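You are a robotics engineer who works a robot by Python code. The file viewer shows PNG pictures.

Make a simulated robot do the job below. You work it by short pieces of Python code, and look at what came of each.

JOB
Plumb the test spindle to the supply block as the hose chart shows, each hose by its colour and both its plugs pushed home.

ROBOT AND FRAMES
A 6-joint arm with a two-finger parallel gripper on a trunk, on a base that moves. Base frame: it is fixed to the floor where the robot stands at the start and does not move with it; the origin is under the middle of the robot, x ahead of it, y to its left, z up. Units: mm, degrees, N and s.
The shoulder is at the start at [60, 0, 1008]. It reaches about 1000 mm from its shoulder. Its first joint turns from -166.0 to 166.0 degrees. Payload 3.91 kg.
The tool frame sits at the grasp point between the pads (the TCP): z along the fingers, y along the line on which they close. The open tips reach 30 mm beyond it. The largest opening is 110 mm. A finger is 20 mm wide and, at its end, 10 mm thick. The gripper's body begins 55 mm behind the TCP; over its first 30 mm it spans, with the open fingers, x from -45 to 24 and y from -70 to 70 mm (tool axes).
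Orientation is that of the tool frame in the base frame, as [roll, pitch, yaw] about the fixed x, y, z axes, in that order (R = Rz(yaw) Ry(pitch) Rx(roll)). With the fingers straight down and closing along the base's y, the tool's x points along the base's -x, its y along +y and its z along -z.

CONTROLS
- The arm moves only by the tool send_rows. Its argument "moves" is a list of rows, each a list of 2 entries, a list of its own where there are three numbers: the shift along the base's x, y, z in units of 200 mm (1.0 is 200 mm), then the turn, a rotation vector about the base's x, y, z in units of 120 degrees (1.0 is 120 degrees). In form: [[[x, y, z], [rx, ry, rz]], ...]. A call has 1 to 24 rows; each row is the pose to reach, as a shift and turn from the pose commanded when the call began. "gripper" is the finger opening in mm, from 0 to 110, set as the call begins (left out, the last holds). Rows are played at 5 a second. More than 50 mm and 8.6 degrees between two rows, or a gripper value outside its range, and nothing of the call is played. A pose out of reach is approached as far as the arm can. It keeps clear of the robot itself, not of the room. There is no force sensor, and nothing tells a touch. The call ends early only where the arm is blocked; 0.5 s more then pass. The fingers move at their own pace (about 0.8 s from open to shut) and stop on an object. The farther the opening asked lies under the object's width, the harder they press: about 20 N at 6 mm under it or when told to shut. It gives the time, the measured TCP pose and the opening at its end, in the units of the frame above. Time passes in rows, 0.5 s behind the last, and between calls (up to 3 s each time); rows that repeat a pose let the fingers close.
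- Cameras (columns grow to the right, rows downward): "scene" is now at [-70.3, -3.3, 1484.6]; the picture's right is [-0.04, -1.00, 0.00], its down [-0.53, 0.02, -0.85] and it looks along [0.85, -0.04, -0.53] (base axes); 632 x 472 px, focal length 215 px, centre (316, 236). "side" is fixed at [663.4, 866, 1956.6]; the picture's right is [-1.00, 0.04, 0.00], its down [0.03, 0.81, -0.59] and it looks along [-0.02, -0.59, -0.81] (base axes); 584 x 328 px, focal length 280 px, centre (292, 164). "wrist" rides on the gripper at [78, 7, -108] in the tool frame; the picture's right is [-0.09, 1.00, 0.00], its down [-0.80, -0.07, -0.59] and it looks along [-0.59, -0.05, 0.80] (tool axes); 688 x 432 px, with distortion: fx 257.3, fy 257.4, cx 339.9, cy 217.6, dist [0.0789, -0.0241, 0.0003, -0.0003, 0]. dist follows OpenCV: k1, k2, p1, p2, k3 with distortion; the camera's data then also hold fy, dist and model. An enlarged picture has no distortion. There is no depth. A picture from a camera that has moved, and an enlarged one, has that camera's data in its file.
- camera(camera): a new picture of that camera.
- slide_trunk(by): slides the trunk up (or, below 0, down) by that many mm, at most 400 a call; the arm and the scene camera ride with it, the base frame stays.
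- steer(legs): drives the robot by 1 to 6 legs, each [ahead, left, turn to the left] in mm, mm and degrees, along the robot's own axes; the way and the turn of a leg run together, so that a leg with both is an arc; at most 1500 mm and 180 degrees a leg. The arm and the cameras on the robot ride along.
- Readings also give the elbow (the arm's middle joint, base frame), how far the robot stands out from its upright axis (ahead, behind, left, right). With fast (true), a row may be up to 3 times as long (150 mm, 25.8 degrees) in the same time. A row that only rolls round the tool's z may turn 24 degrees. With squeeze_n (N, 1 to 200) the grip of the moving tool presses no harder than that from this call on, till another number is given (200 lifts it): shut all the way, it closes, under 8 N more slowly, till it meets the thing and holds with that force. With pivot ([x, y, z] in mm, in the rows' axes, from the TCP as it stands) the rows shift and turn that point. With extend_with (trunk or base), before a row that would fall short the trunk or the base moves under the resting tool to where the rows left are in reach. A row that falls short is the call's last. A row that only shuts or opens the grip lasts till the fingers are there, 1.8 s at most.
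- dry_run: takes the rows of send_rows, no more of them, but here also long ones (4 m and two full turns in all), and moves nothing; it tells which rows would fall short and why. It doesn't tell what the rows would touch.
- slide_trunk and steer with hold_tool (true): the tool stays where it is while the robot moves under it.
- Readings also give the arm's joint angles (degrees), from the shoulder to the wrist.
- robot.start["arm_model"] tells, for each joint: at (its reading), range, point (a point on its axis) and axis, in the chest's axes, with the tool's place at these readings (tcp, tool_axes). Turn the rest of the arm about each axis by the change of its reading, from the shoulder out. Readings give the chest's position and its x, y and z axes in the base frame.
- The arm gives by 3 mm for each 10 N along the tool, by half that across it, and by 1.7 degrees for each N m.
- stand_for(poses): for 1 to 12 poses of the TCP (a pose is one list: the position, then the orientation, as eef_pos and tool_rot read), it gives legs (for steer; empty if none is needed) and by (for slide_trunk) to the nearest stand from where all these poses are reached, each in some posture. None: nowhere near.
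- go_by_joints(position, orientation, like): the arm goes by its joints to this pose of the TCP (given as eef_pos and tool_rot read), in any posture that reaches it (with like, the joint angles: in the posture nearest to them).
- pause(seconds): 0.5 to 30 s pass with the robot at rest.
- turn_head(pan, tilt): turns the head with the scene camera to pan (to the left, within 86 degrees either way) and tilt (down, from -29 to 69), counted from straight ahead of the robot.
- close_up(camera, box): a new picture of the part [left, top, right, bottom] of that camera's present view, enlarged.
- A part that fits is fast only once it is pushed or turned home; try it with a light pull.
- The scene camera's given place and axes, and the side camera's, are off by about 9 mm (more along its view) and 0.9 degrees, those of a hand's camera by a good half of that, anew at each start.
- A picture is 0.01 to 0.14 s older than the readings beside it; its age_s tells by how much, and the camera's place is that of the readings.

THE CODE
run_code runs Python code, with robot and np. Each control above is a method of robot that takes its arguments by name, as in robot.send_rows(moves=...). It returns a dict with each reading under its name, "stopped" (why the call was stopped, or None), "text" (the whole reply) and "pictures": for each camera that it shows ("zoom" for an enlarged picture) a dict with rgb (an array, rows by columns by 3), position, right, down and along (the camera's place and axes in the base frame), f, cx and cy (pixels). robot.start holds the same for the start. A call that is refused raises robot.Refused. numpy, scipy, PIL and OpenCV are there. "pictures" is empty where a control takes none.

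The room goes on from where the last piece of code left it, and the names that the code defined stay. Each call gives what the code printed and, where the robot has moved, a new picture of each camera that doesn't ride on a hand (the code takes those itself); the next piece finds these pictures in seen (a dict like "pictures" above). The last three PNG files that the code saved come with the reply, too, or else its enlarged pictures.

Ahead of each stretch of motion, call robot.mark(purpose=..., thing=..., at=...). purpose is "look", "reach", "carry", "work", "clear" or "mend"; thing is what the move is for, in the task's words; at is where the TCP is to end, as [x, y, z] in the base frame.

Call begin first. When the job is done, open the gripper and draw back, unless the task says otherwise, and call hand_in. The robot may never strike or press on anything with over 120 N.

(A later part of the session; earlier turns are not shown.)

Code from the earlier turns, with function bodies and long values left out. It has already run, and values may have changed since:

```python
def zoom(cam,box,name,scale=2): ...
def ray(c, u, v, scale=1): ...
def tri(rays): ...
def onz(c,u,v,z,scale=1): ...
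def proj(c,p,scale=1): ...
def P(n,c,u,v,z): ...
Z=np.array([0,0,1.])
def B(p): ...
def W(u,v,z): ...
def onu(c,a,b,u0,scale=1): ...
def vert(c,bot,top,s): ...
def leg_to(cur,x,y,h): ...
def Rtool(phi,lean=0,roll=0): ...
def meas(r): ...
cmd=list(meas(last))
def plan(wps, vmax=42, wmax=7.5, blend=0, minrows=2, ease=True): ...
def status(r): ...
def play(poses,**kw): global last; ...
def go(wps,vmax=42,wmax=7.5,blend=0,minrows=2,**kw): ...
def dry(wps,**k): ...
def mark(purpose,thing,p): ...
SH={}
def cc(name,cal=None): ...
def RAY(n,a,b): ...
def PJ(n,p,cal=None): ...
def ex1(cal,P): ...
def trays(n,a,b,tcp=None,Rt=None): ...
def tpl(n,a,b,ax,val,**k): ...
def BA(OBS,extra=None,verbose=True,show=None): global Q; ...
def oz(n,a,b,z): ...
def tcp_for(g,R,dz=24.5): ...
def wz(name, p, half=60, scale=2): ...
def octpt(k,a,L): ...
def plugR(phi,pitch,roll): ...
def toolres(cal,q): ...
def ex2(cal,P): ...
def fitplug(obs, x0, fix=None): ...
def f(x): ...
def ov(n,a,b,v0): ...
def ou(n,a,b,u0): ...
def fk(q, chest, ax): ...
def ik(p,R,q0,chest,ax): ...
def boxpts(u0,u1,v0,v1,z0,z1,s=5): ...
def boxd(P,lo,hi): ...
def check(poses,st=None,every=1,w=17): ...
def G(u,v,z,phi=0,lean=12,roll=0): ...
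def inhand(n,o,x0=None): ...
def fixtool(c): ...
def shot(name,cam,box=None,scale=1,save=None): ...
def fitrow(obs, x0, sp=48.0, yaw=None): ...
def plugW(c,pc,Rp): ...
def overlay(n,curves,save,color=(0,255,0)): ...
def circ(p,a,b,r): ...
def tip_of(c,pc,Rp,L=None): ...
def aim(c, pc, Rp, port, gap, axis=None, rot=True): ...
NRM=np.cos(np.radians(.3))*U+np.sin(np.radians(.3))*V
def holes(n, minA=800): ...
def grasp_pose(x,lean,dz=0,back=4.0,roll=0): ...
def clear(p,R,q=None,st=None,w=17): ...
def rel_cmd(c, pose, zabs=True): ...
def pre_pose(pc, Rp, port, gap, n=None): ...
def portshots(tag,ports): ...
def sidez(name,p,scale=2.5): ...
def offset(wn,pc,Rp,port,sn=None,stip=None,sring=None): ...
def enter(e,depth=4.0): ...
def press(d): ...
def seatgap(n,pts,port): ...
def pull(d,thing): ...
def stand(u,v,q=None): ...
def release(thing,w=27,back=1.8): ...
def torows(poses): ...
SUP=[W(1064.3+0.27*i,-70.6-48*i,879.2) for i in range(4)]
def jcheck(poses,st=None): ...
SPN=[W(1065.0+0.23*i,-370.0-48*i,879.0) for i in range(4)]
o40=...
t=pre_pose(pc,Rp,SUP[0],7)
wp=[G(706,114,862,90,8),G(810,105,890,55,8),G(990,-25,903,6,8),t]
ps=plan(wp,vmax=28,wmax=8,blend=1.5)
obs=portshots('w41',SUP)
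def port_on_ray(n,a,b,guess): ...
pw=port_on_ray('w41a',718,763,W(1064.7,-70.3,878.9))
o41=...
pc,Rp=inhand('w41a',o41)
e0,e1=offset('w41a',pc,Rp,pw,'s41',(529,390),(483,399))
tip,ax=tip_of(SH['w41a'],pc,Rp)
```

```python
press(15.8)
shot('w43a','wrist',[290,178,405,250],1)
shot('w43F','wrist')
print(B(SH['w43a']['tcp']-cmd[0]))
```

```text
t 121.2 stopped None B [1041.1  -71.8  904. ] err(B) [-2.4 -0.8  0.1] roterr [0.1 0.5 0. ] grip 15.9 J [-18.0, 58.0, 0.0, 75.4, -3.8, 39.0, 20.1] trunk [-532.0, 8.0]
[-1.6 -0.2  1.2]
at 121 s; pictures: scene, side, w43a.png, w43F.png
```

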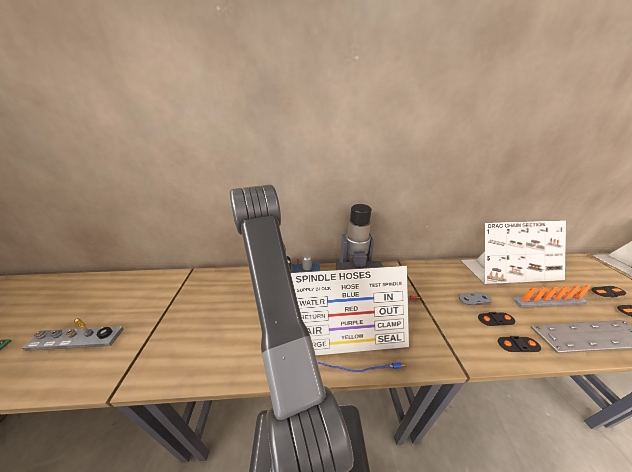

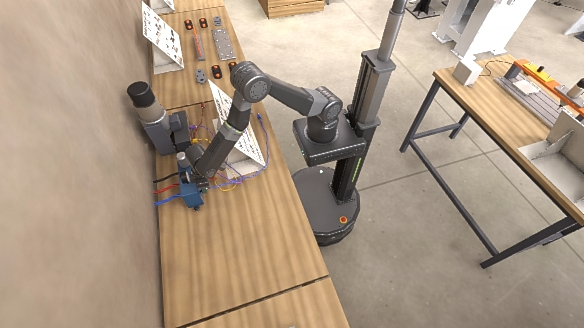

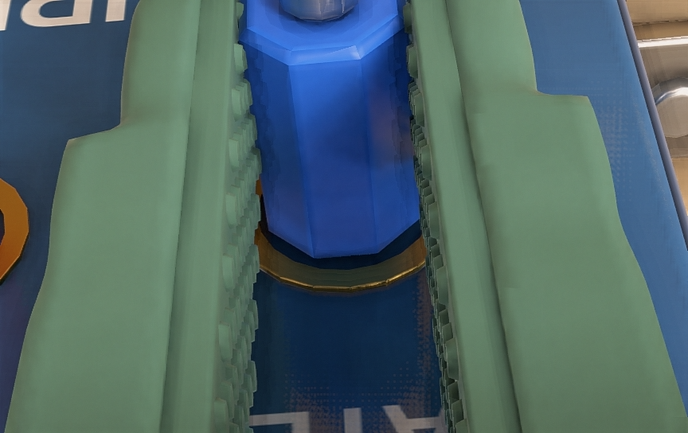

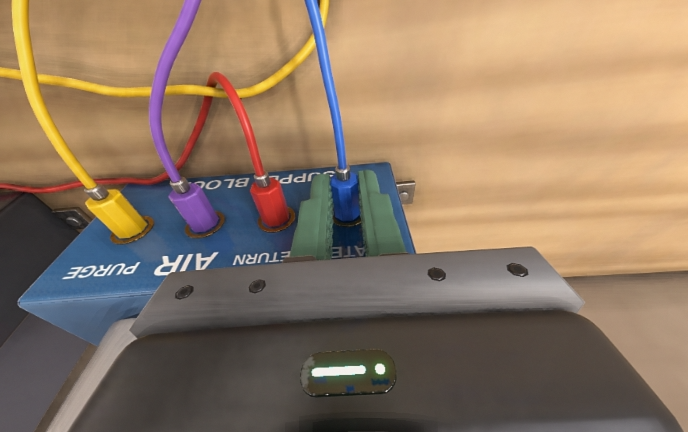

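```python
pull(5.6,'blue hose, left plug')
shot('w44a','wrist',[290,178,405,250],1)
print(B(SH['w44a']['tcp']-cmd[0]))
shot('s44','side',[205,90,305,195],2.5)
shot('h44','scene',[320,325,440,395],2)
```

```text
t 122.0 stopped None B [1040.9  -71.8  903.8] err(B) [ 3.  -0.8 -0.1] roterr [0.1 0.1 0.1] grip 15.9 J [-18.1, 57.7, 0.0, 76.0, -3.9, 38.1, 20.2] trunk [-532.0, 8.0]
[ 2.4 -0.8 -0. ]
at 122 s; pictures: scene, side, w44a.png, s44.png, h44.png
```

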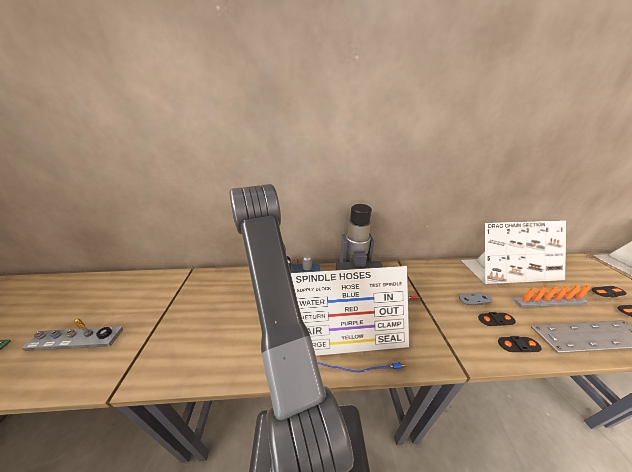

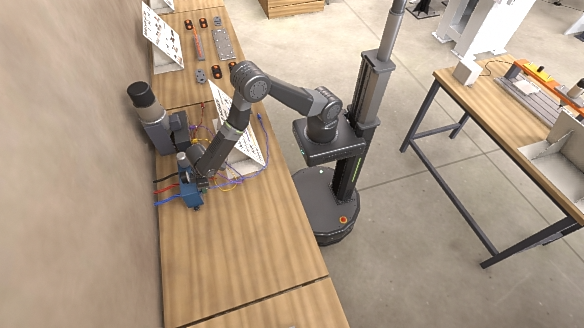

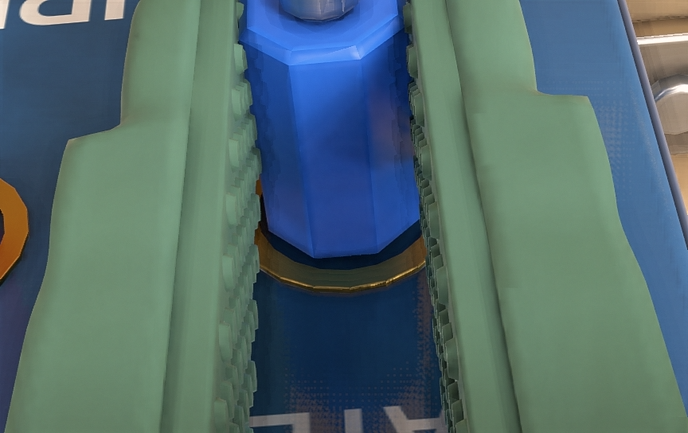

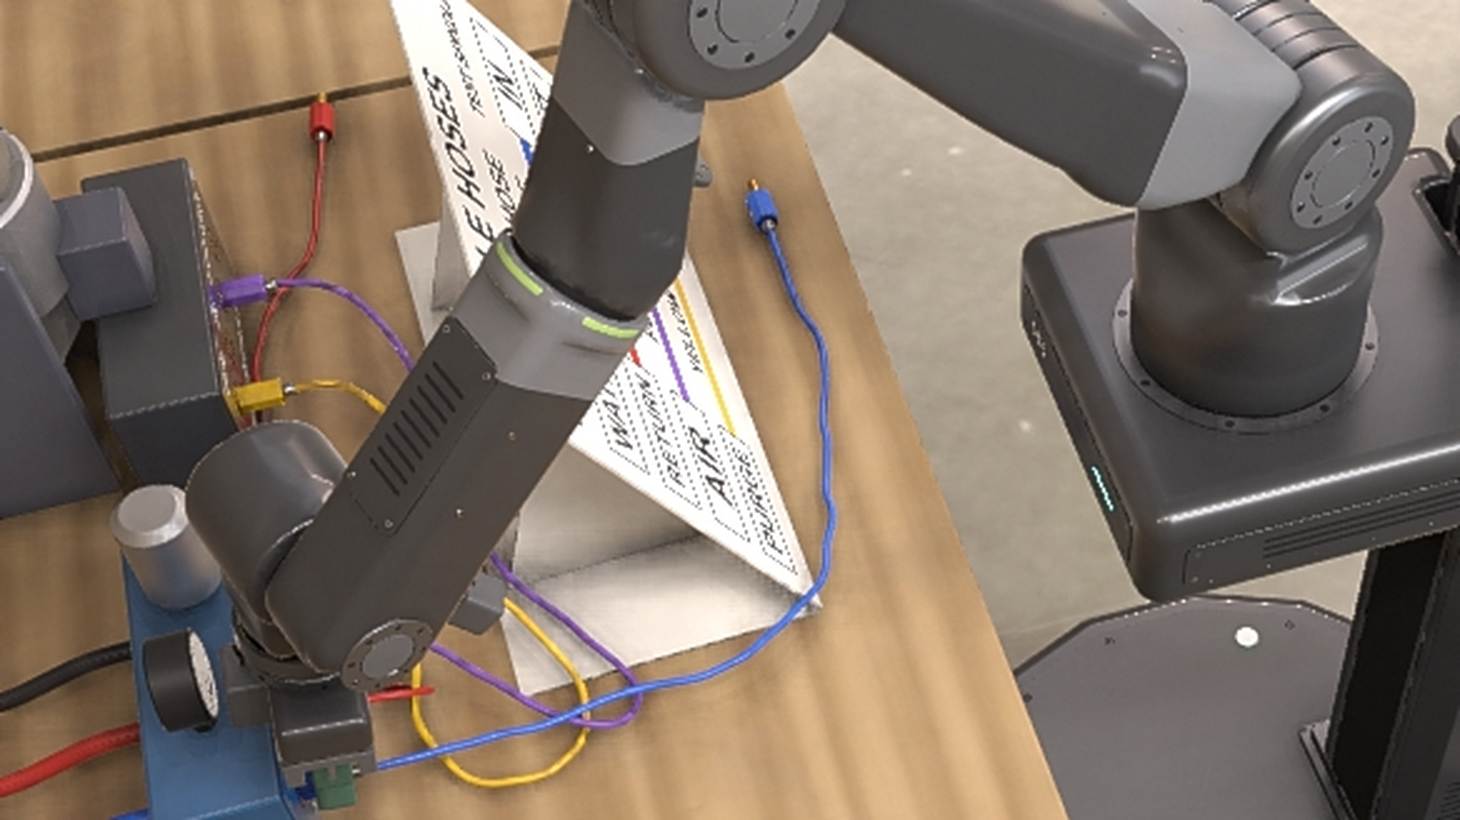

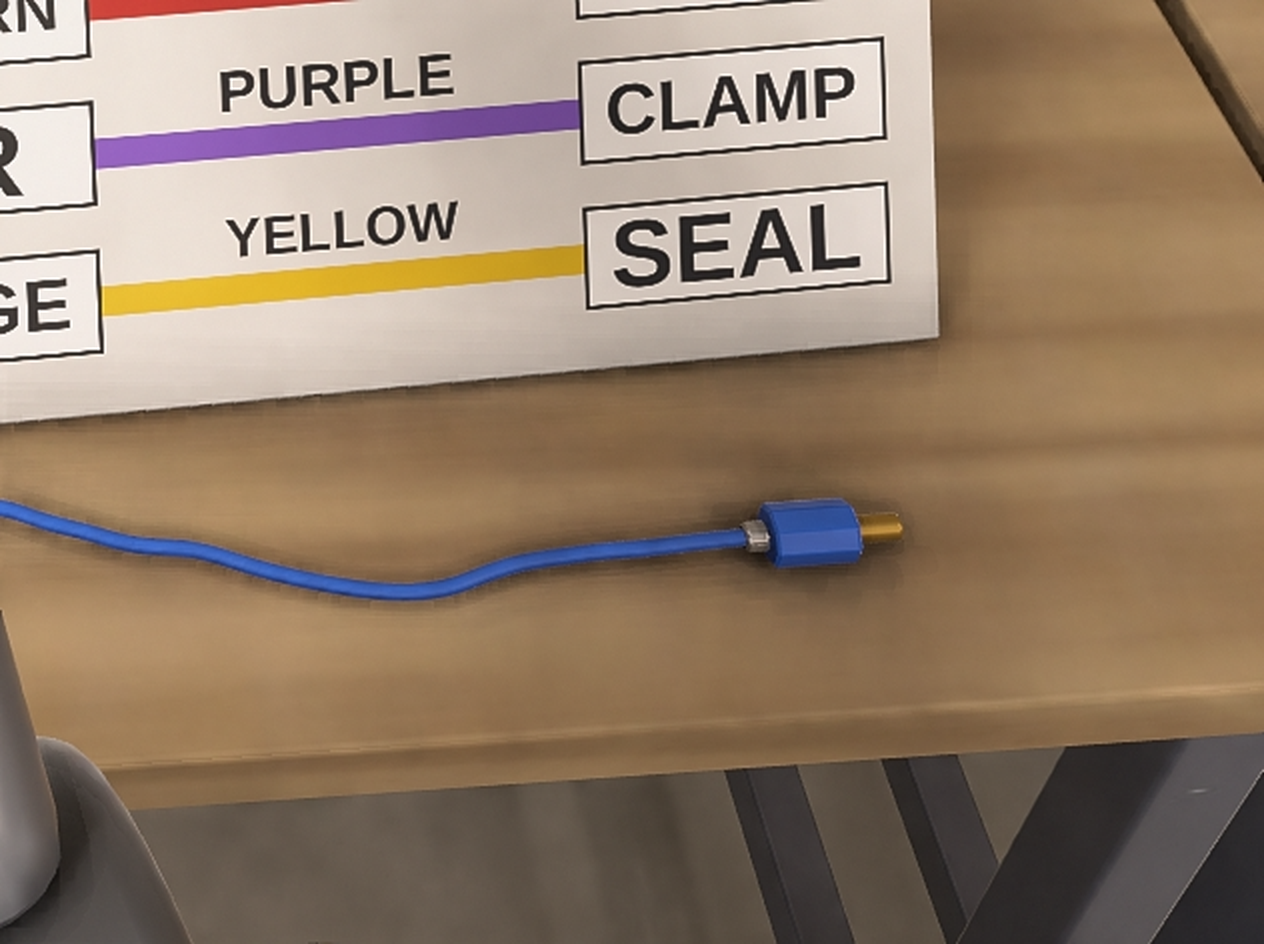

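```python
a=oz('h44',812,533,828.3);b=oz('h44',903,526,828.3);c_=oz('h44',743,537,828.3)
ph=np.degrees(np.arctan2(*(B(b-c_)[[1,0]])));print(B(a),ph)
bR=np.array([*B(a),ph,0,0])
gp=grasp_pose(bR,3)
wp=[G(1040,-71,905,0,8),G(1015,-80,985,-20,2),G(950,-150,1135,-48,0),G(790,-380,1130,-80,2),G(703,-465,960,ph,3),grasp_pose(bR,3,40)]
ps=plan(wp,vmax=44,wmax=8,blend=1.1);check(ps,w=25);jcheck(ps+[gp])
```

```text
[ 696.4 -490.   828.3] -89.46087433245813
23 rows; worst {'chart': ('fing', 42.3, 10), 'blk': ('box', 13.1, 0)} end {'chart': ('fing', 52.0), 'blk': ('rail', 313.0)} J [ 39.9  46.3   0.  111.3  -6.3  20.5  55.2]
max step [5.5 6.3 0.  3.9 2.6 6.8 6.3] minJ5 14.406121401391212 end [ 39.9  52.6   0.  111.1  -8.9  14.4  57.8]
at 122 s; pictures: none, as the robot has not moved
```

```python
release('blue hose, left plug',w=24,back=2.0)
mark('reach','blue hose, right plug',gp[0])
go(wp,vmax=44,wmax=8,blend=1.1)
wz('w45',W(*bR[:3]),50)
```

```text
t 123.4 stopped None B [1039.5  -70.6  903.2] err(B) [-0.4  0.4 -0.7] roterr [0.1 0.  0.1] grip 23.9 J [-18.1, 57.7, 0.0, 76.2, -4.0, 37.9, 20.4] trunk [-532.0, 8.0]
t 129.2 stopped None B [ 696.4 -484.3  897.4] err(B) [0.1 0.3 2.1] roterr [0.2 0.3 0. ] grip 23.9 J [39.5, 46.3, 0.0, 111.2, -6.5, 20.9, 55.7] trunk [-532.0, 8.0]
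at 129 s; pictures: scene, side, tmp.png, w45.png
```

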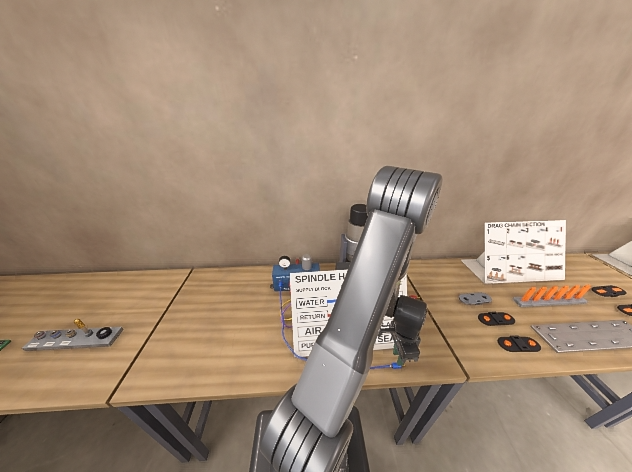

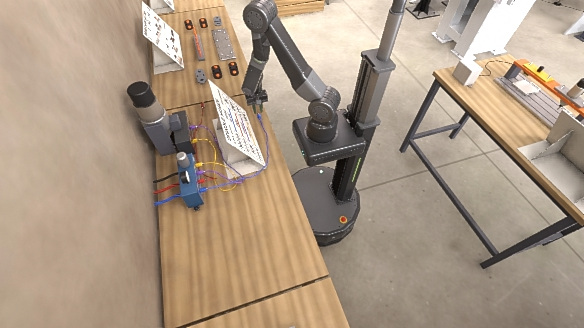

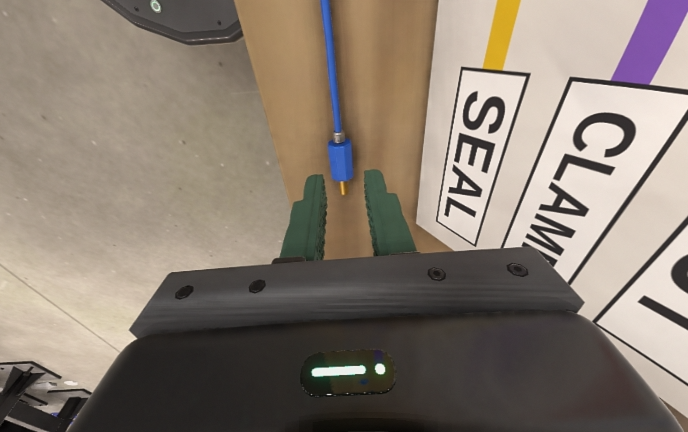

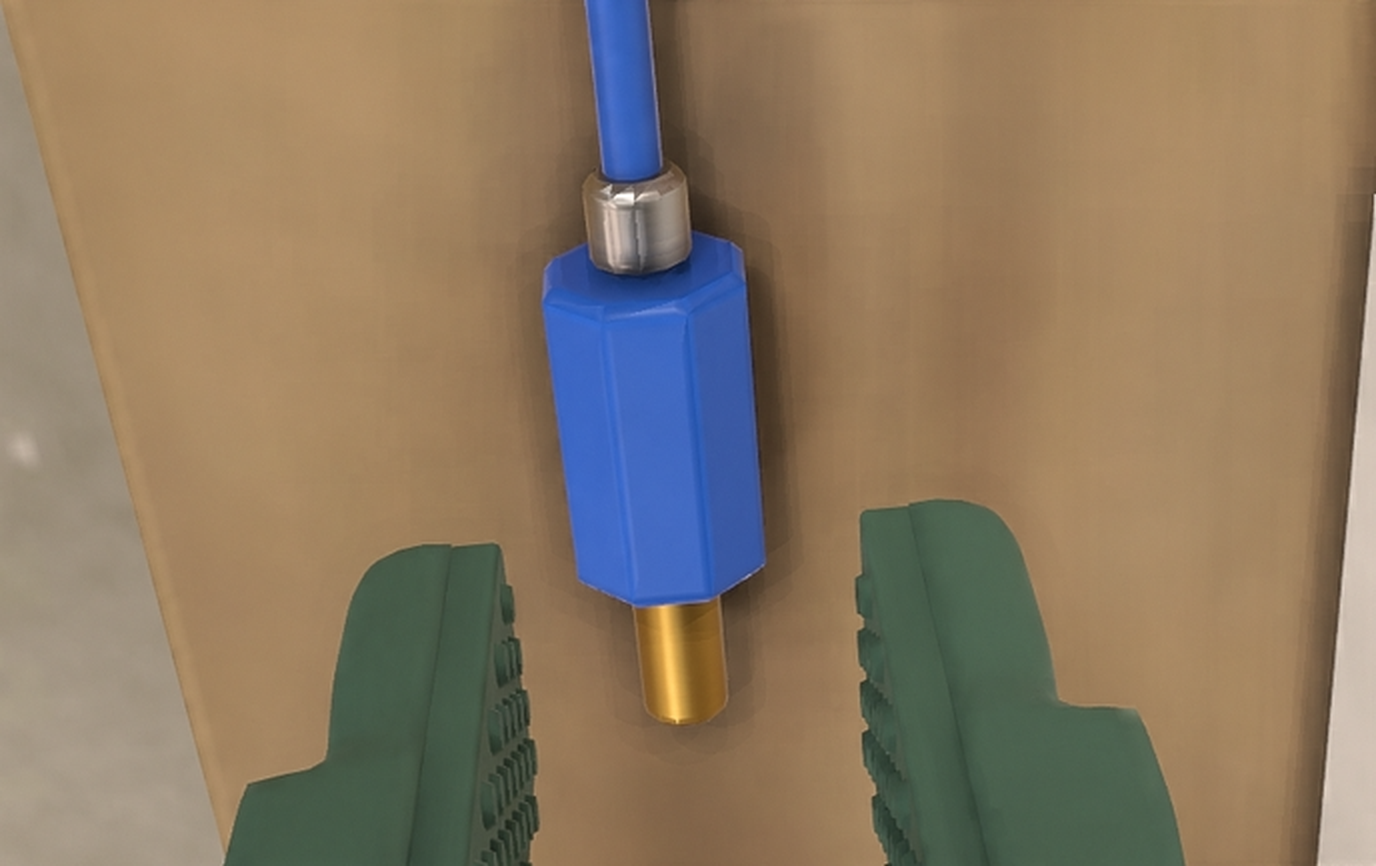

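```python
o45=dict(rtl=(603,323),rtr=(686,316),ftl=(634,605),ftr=(711,598),rul=(544,302),rur=(746,282),ful=(579,581),fur=(765,564),rll=(544,269),rlr=(741,249))
x,e=fitplug([('w45',o45)],bR);print(x,e,B(SH['w45']['tcp']-cmd[0]))
x,e=fitplug([('w45',o45)],bR,fix={2:(828.3+(SH['w45']['tcp']-cmd[0])[2],3)});print(x,e)
x[2]=828.3-1.3
t=rel_cmd(SH['w45'],grasp_pose(x,3,back=4));print(B(t[0]))
mark('reach','blue hose, right plug',t[0])
go([t],vmax=16)
play([tuple(cmd)]*2,gripper=0)
shot('w46a','wrist',[275,155,419,245],2)
```

```text
[ 693.8 -488.2  829.5  -89.5   -0.5   -0.5] 0.8109279093396651 [-0.5 -0.4  2.8]
[ 693.8 -487.8  830.4  -89.5   -0.9   -0.5] 1.0160352166121194
[ 694.3 -481.9  854. ]
t 130.5 stopped None B [ 694.6 -482.1  852.4] err(B) [ 0.3 -0.2 -1.6] roterr [0.2 0.3 0.1] grip 23.9 J [39.5, 52.9, 0.0, 111.5, -9.5, 14.0, 58.9] trunk [-532.0, 8.0]
t 131.5 stopped None B [ 694.4 -481.8  852.6] err(B) [ 0.1  0.2 -1.4] roterr [0.2 0.3 0.1] grip 15.8 J [39.5, 52.9, 0.0, 111.4, -9.3, 14.1, 58.7] trunk [-532.0, 8.0]
at 132 s; pictures: scene, side, w46a.png
```

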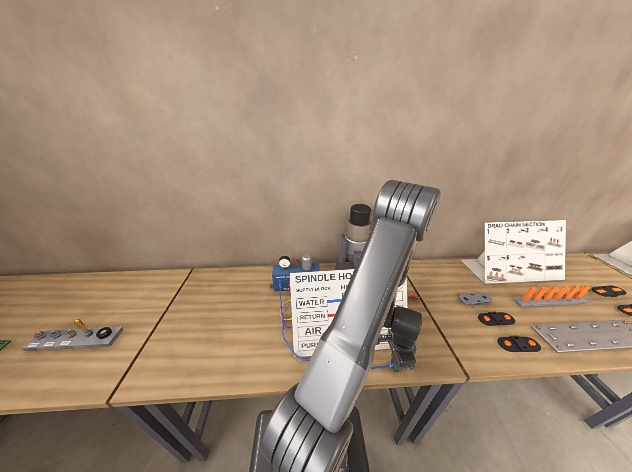

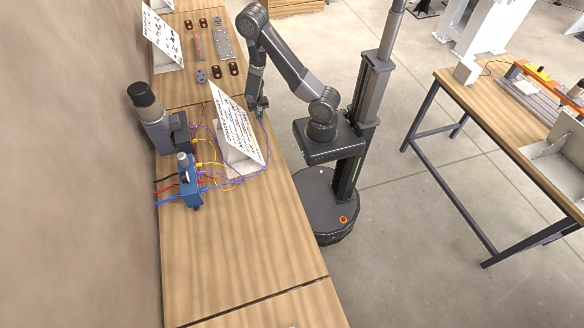

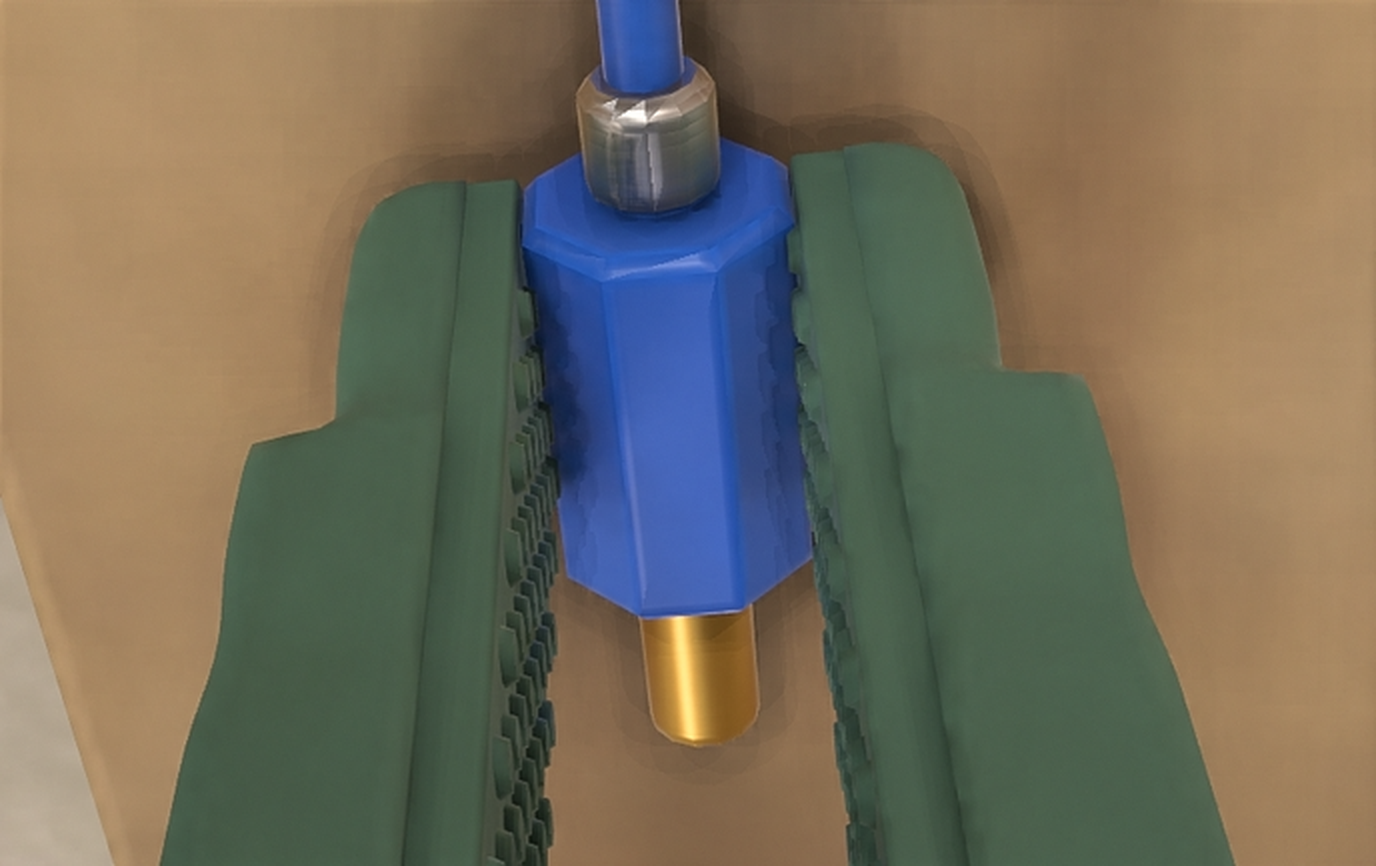

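```python
o46=dict(rtl=(600,281),rtr=(718,272),ftl=(641,618),ftr=(746,609),ful=(567,577),fur=(812,557),rll=(524,188),rlr=(787,165),rul=(523,246))
pc,Rp=inhand('w46a',o46)
t=pre_pose(pc,Rp,SPN[1]+W(0,-0.5,0),7)
wp1=[G(698,-465,885,-88,3),G(735,-330,1070,-80,3),G(815,-100,1125,-62,3),G(915,-25,1115,-45,3)]
ps=plan(wp1,vmax=36,wmax=8,blend=1.8);check(ps);jcheck(ps)
mark('carry','blue hose, right plug to IN',t[0]+NRM*22.8)
play(ps)
shot('s47','side',[160,85,310,230],2.5)
```

```text
centre [-3.64, 0.11, 25.72] angles [3.68, -0.01, 0.01] axis [-0.998, 0.0, 0.064] rms 0.94
21 rows; worst {'chart': ('fing', 43.8, 0), 'blk': ('fing', 194.9, 20)} end {'chart': ('fing', 92.4), 'blk': ('fing', 194.9)} J [-28.4  28.5   0.   82.3  -3.2  68.4  74.3]
max step [6.  5.3 0.  5.1 1.6 5.3 3.9] minJ5 14.577047373944643 end [-28.4  28.5   0.   82.3  -3.2  68.4  74.3]
t 136.9 stopped None B [ 915.   -24.6 1142.5] err(B) [ 1.  -0.6  0.5] roterr [0.2 0.2 0.2] grip 15.8 J [-27.9, 28.5, 0.0, 82.3, -2.8, 68.3, 73.5] trunk [-532.0, 8.0]
at 137 s; pictures: scene, side, s47.png
```

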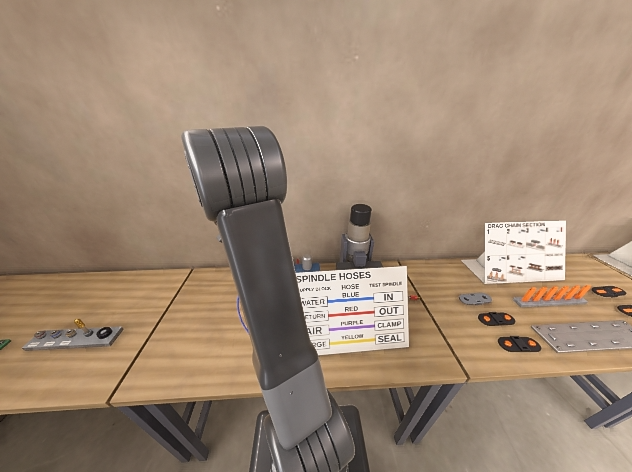

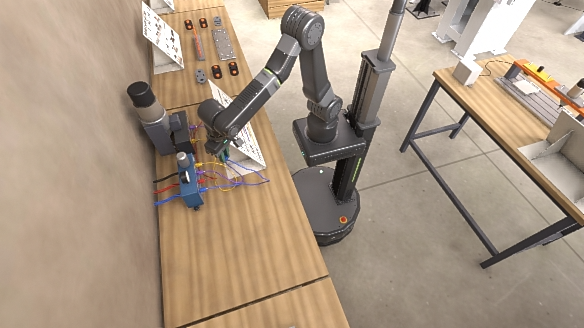

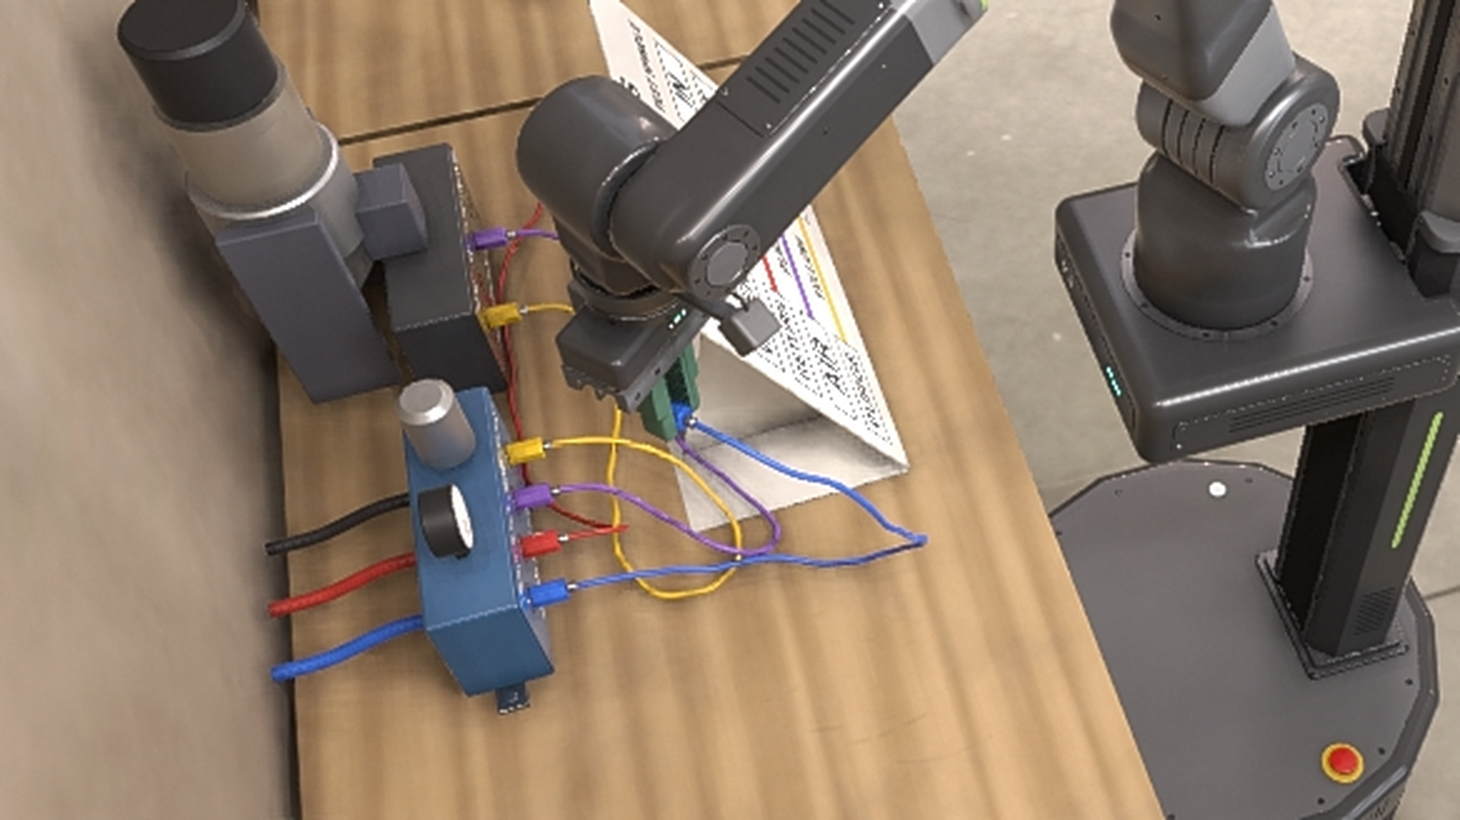

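```python
wp=[G(1018,-55,1050,-42,3),G(1022,-250,975,-35,3),G(1025,-405,925,-15,2),G(1025,-418,897,-2,3),t]
ps=plan(wp,vmax=33,wmax=7,blend=0.7);check(ps);print(clear(t[0]+NRM*22.8,t[1]))
play(ps)
obs=portshots('w48',SPN);print(obs)
shot('w48a','wrist',[275,155,419,245],2)
sidez('s48',SPN[1])
```

```text
20 rows; worst {'chart': ('cam', 13.7, 14), 'blk': ('fing', 26.3, 15)} end {'chart': ('cam', 35.5), 'blk': ('fing', 31.2)} J [ 16.3  60.7   0.   67.2   1.5  48.5 -17.8]
(array([ 15.7,  62.7,   0. ,  62.4,   1.3,  51.3, -17.1]), 0.0, {'chart': ('cam', 55.1), 'blk': ('fing', 8.5)})
t 142.0 stopped None B [1023.3 -419.3  904.7] err(B) [ 0.5 -0.4  0.3] roterr [ 0.1 -0.   0.1] grip 15.8 J [16.4, 60.4, 0.0, 67.5, 1.6, 48.5, -18.1] trunk [-532.0, 8.0]
[('w48p3', 3, 689.5698852539062, 449.0757629394531)]
at 142 s; pictures: scene, side, full.png, w48a.png, s48.png
```

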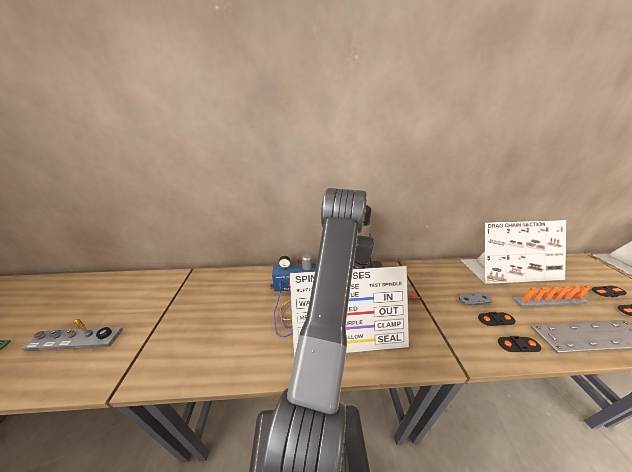

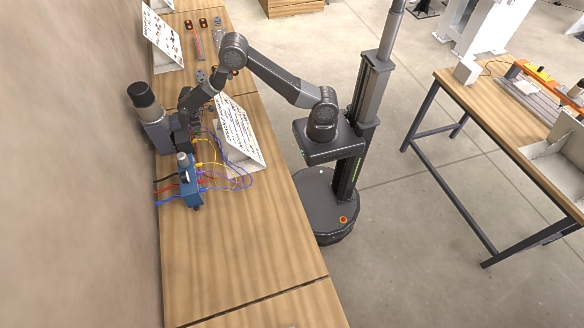

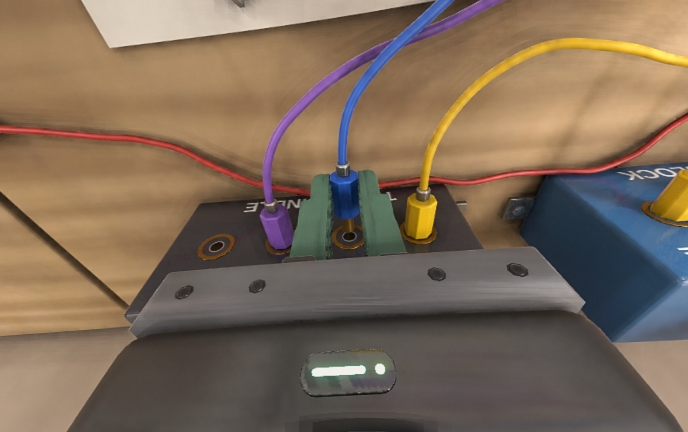

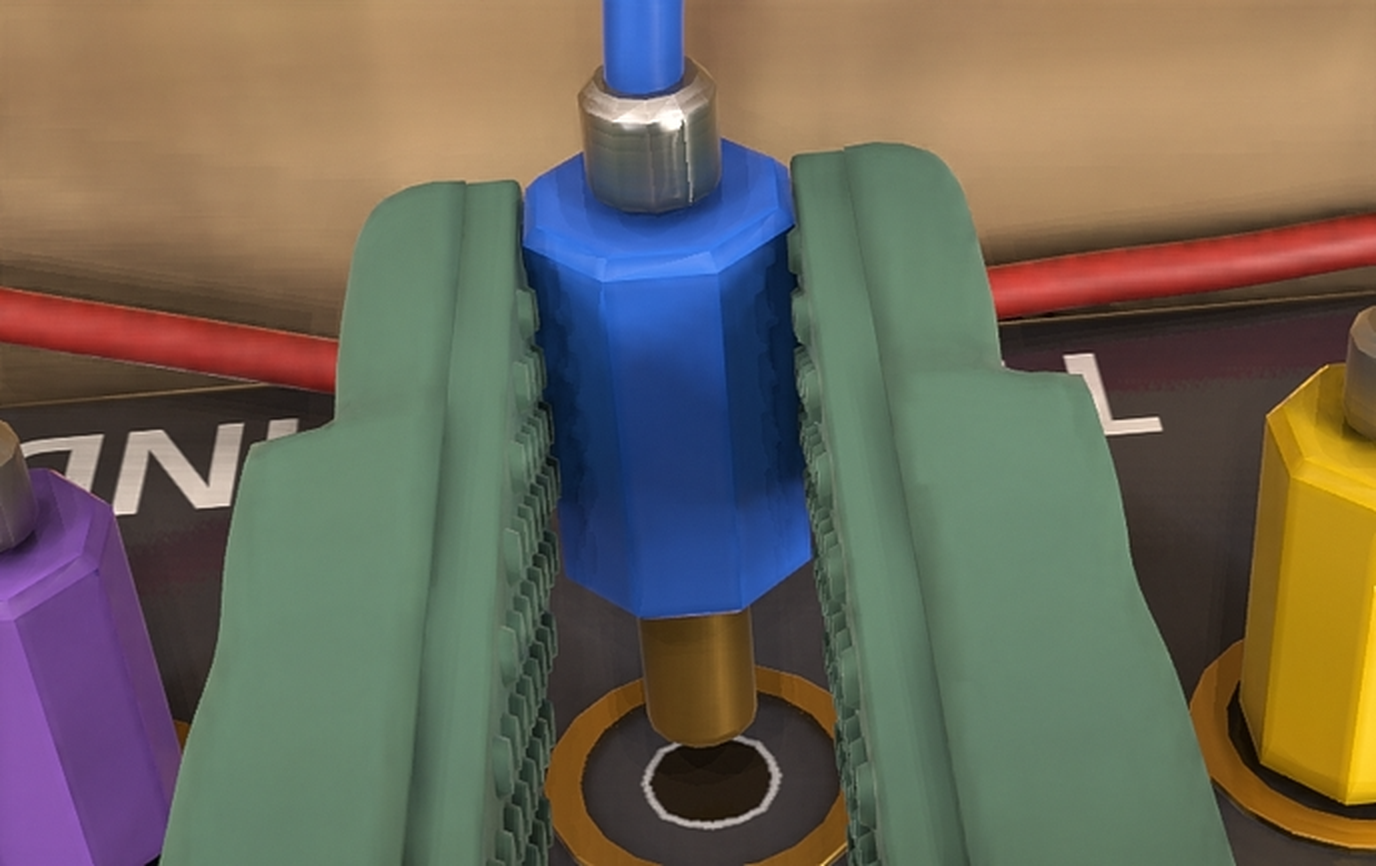

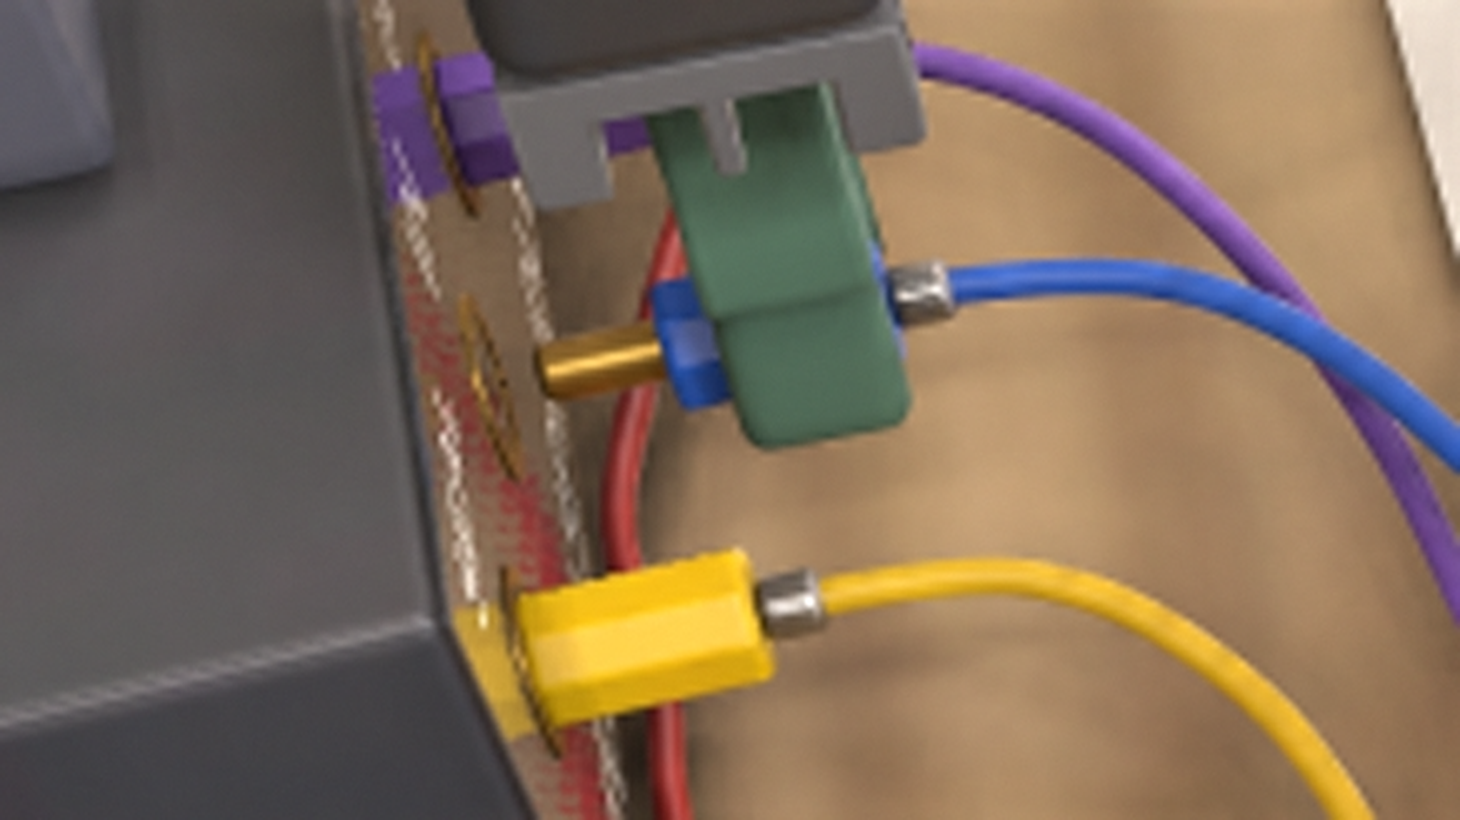

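```python
rw=fitrow(obs+[('w48a',1,711,782)],B(SPN[0]),yaw=(0.3,5))
o48=dict(rtl=(600,281),rtr=(718,272),ftl=(639,618),ftr=(744,609),ful=(565,577),fur=(810,557),rll=(524,188),rlr=(787,165),rul=(524,246))
pc,Rp=inhand('w48a',o48)
e0,e1=offset('w48a',pc,Rp,rw[1],'s48',(541,374),(491,388))
tip,ax=tip_of(SH['w48a'],pc,Rp)
print('tip px',PJ('w48a',tip-ax*0.7),'bottom',PJ('w48a',tip-ax*0.9+Z*3.7))
```

```text
row [1066.16, -369.66, 879.48, 0.15, 0.14] [ 0.   0.2 -0.  -0.2  0.7 -0.7]
centre [-3.71, 0.04, 25.85] angles [3.67, 0.27, 0.14] axis [-0.998, -0.005, 0.064] rms 1.04
wrist only: tip-port [-6.88, -0.15, 0.29] axis [1.0, 0.001, 0.002]
side: depth shift -0.23 res [-0.7 -0.5] tip-port [-7.04, -0.15, 0.46]
tip px [702.4 710.4] bottom [704.3 743.8]
at 142 s; pictures: none, as the robot has not moved
```

```python
mark('work','blue hose, right plug into IN',cmd[0]+NRM*23)
enter((e0+e1)/2)
shot('w49a','wrist',[290,178,405,250],1)
sidez('s49',SPN[1],1.5)
```

```text
t 143.4 stopped None B [1029.4 -418.6  903.6] err(B) [-4.4  0.1 -0.5] roterr [0.2 0.8 0.1] grip 15.8 J [16.1, 61.6, 0.0, 65.2, 1.4, 50.5, -17.6] trunk [-532.0, 8.0]
at 143 s; pictures: scene, side, w49a.png, s49.png
```

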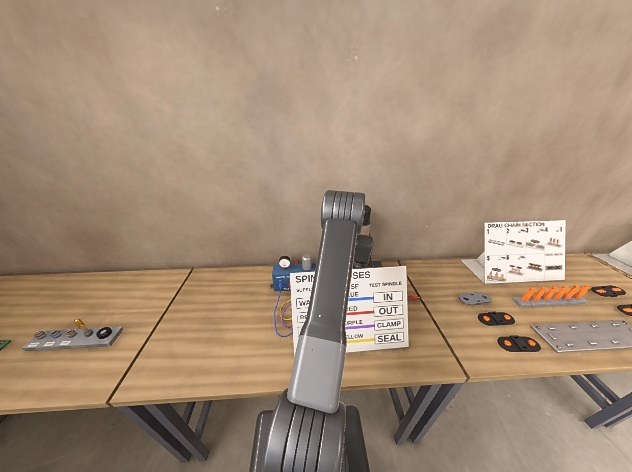

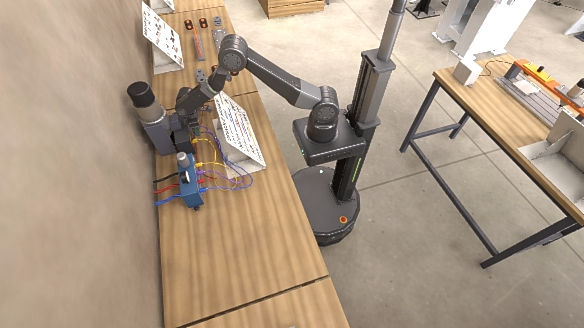

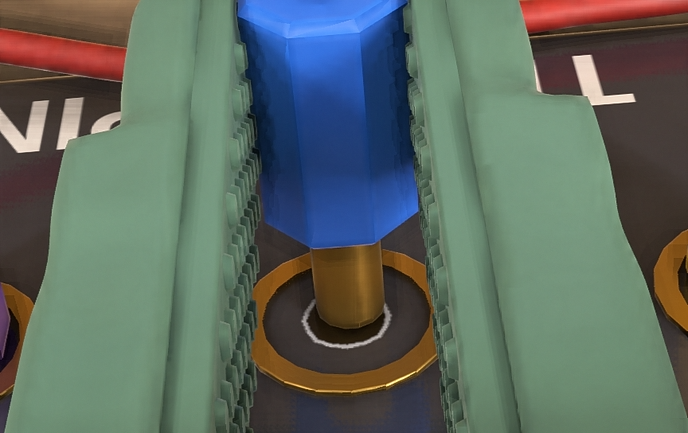

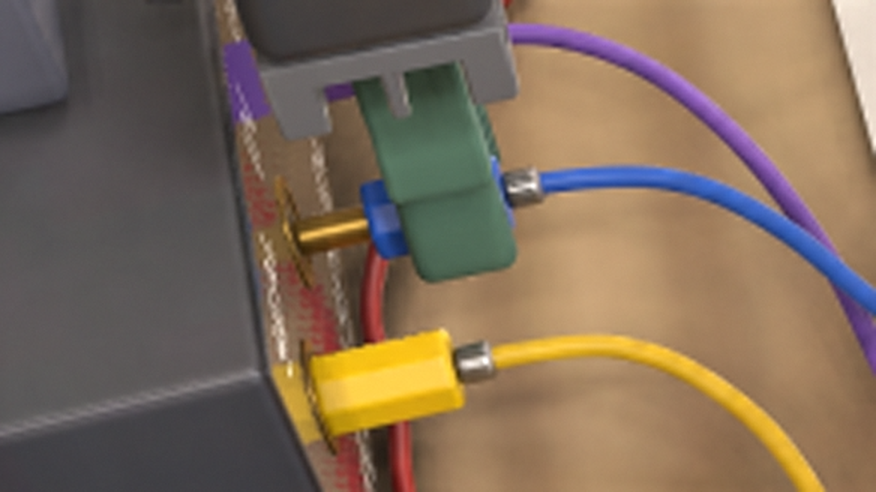

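```python
shot('w50a','wrist',[290,178,405,250],2)
obs=portshots('w50',SPN);print(obs)
shot('w50b','wrist',[275,155,419,245],2)
```

```text
[('w50p3', 3, 670.0707397460938, 441.80748291015624)]
at 143 s; pictures: w50a.png, full.png, w50b.png
```

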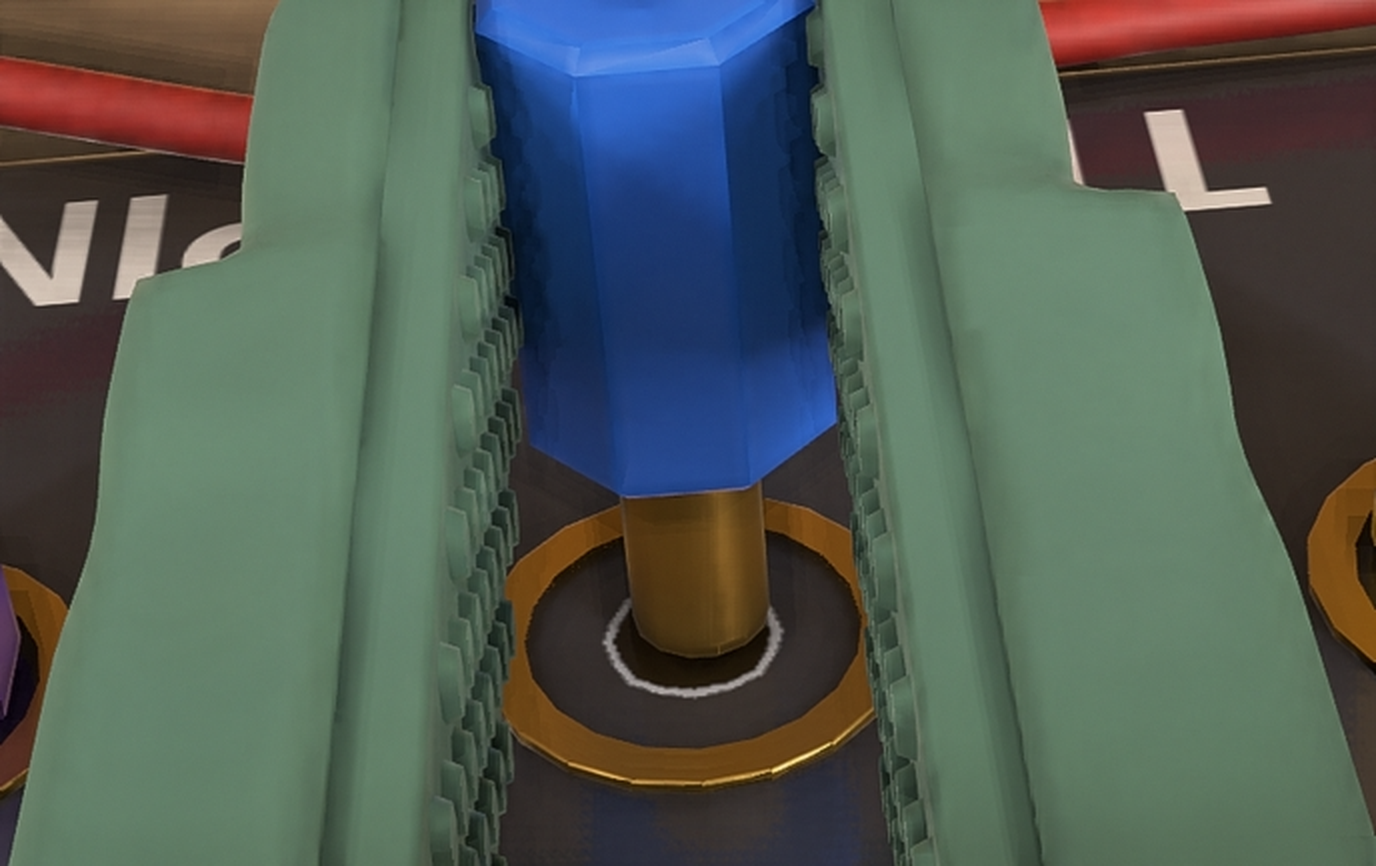

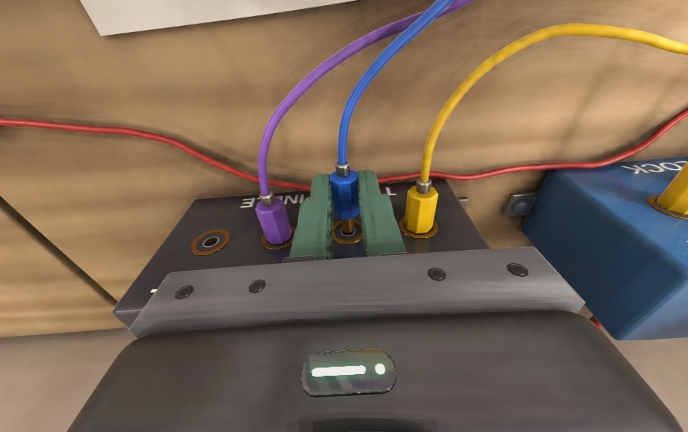

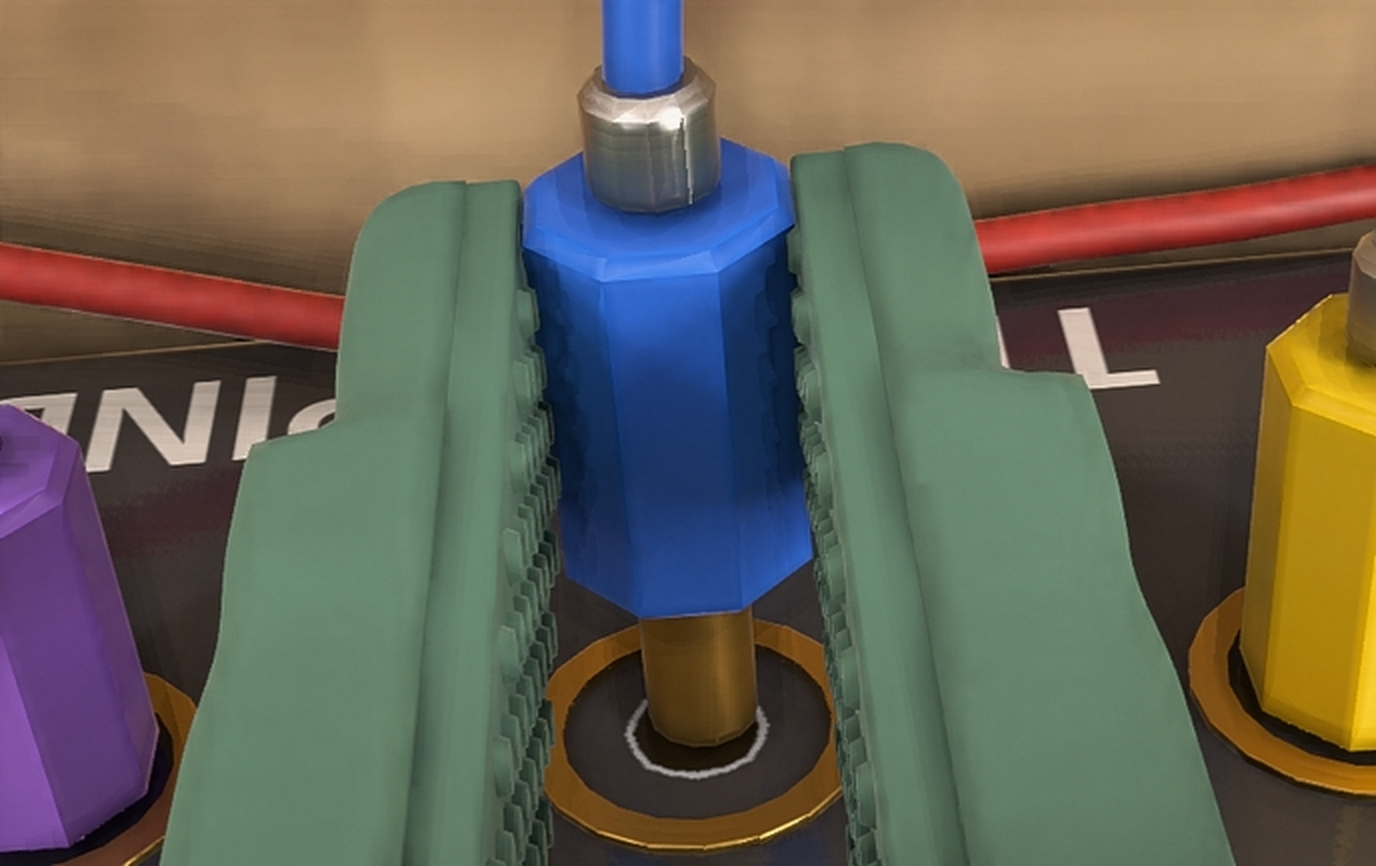

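```python
rw=fitrow(obs+[('w50b',1,697,731)],B(SPN[0]),yaw=(0.3,5))
e0,e1=offset('w50b',pc,Rp,rw[1])
mark('mend','blue hose, right plug: tip caught on the rim of IN',cmd[0]-NRM*6.3)
p=cmd[0].copy();R=cmd[1];dl=W(0,-0.5,0.9)
play([(p-NRM*3.5,R),(p-NRM*5.8+dl*0.5,R),(p-NRM*6.3+dl,R)])
obs=portshots('w51',SPN);print(obs)
shot('w51a','wrist',[275,155,419,245],2)
sidez('s51',SPN[1])
```

```text
row [1064.74, -370.3, 879.81, 0.25, 0.04] [ 0.   0.1 -0.  -0.1  0.2 -0.2]
wrist only: tip-port [-0.23, 0.5, -1.14] axis [1.0, 0.003, -0.014]
t 144.3 stopped None B [1028.7 -419.   903.6] err(B) [ 1.2  0.2 -1.4] roterr [ 0.  -0.1  0.1] grip 15.8 J [16.3, 60.9, 0.0, 66.4, 1.6, 49.1, -17.9] trunk [-532.0, 8.0]
[('w51p3', 3, 645.5425415039062, 446.1874267578125)]
at 144 s; pictures: scene, side, full.png, w51a.png, s51.png
```

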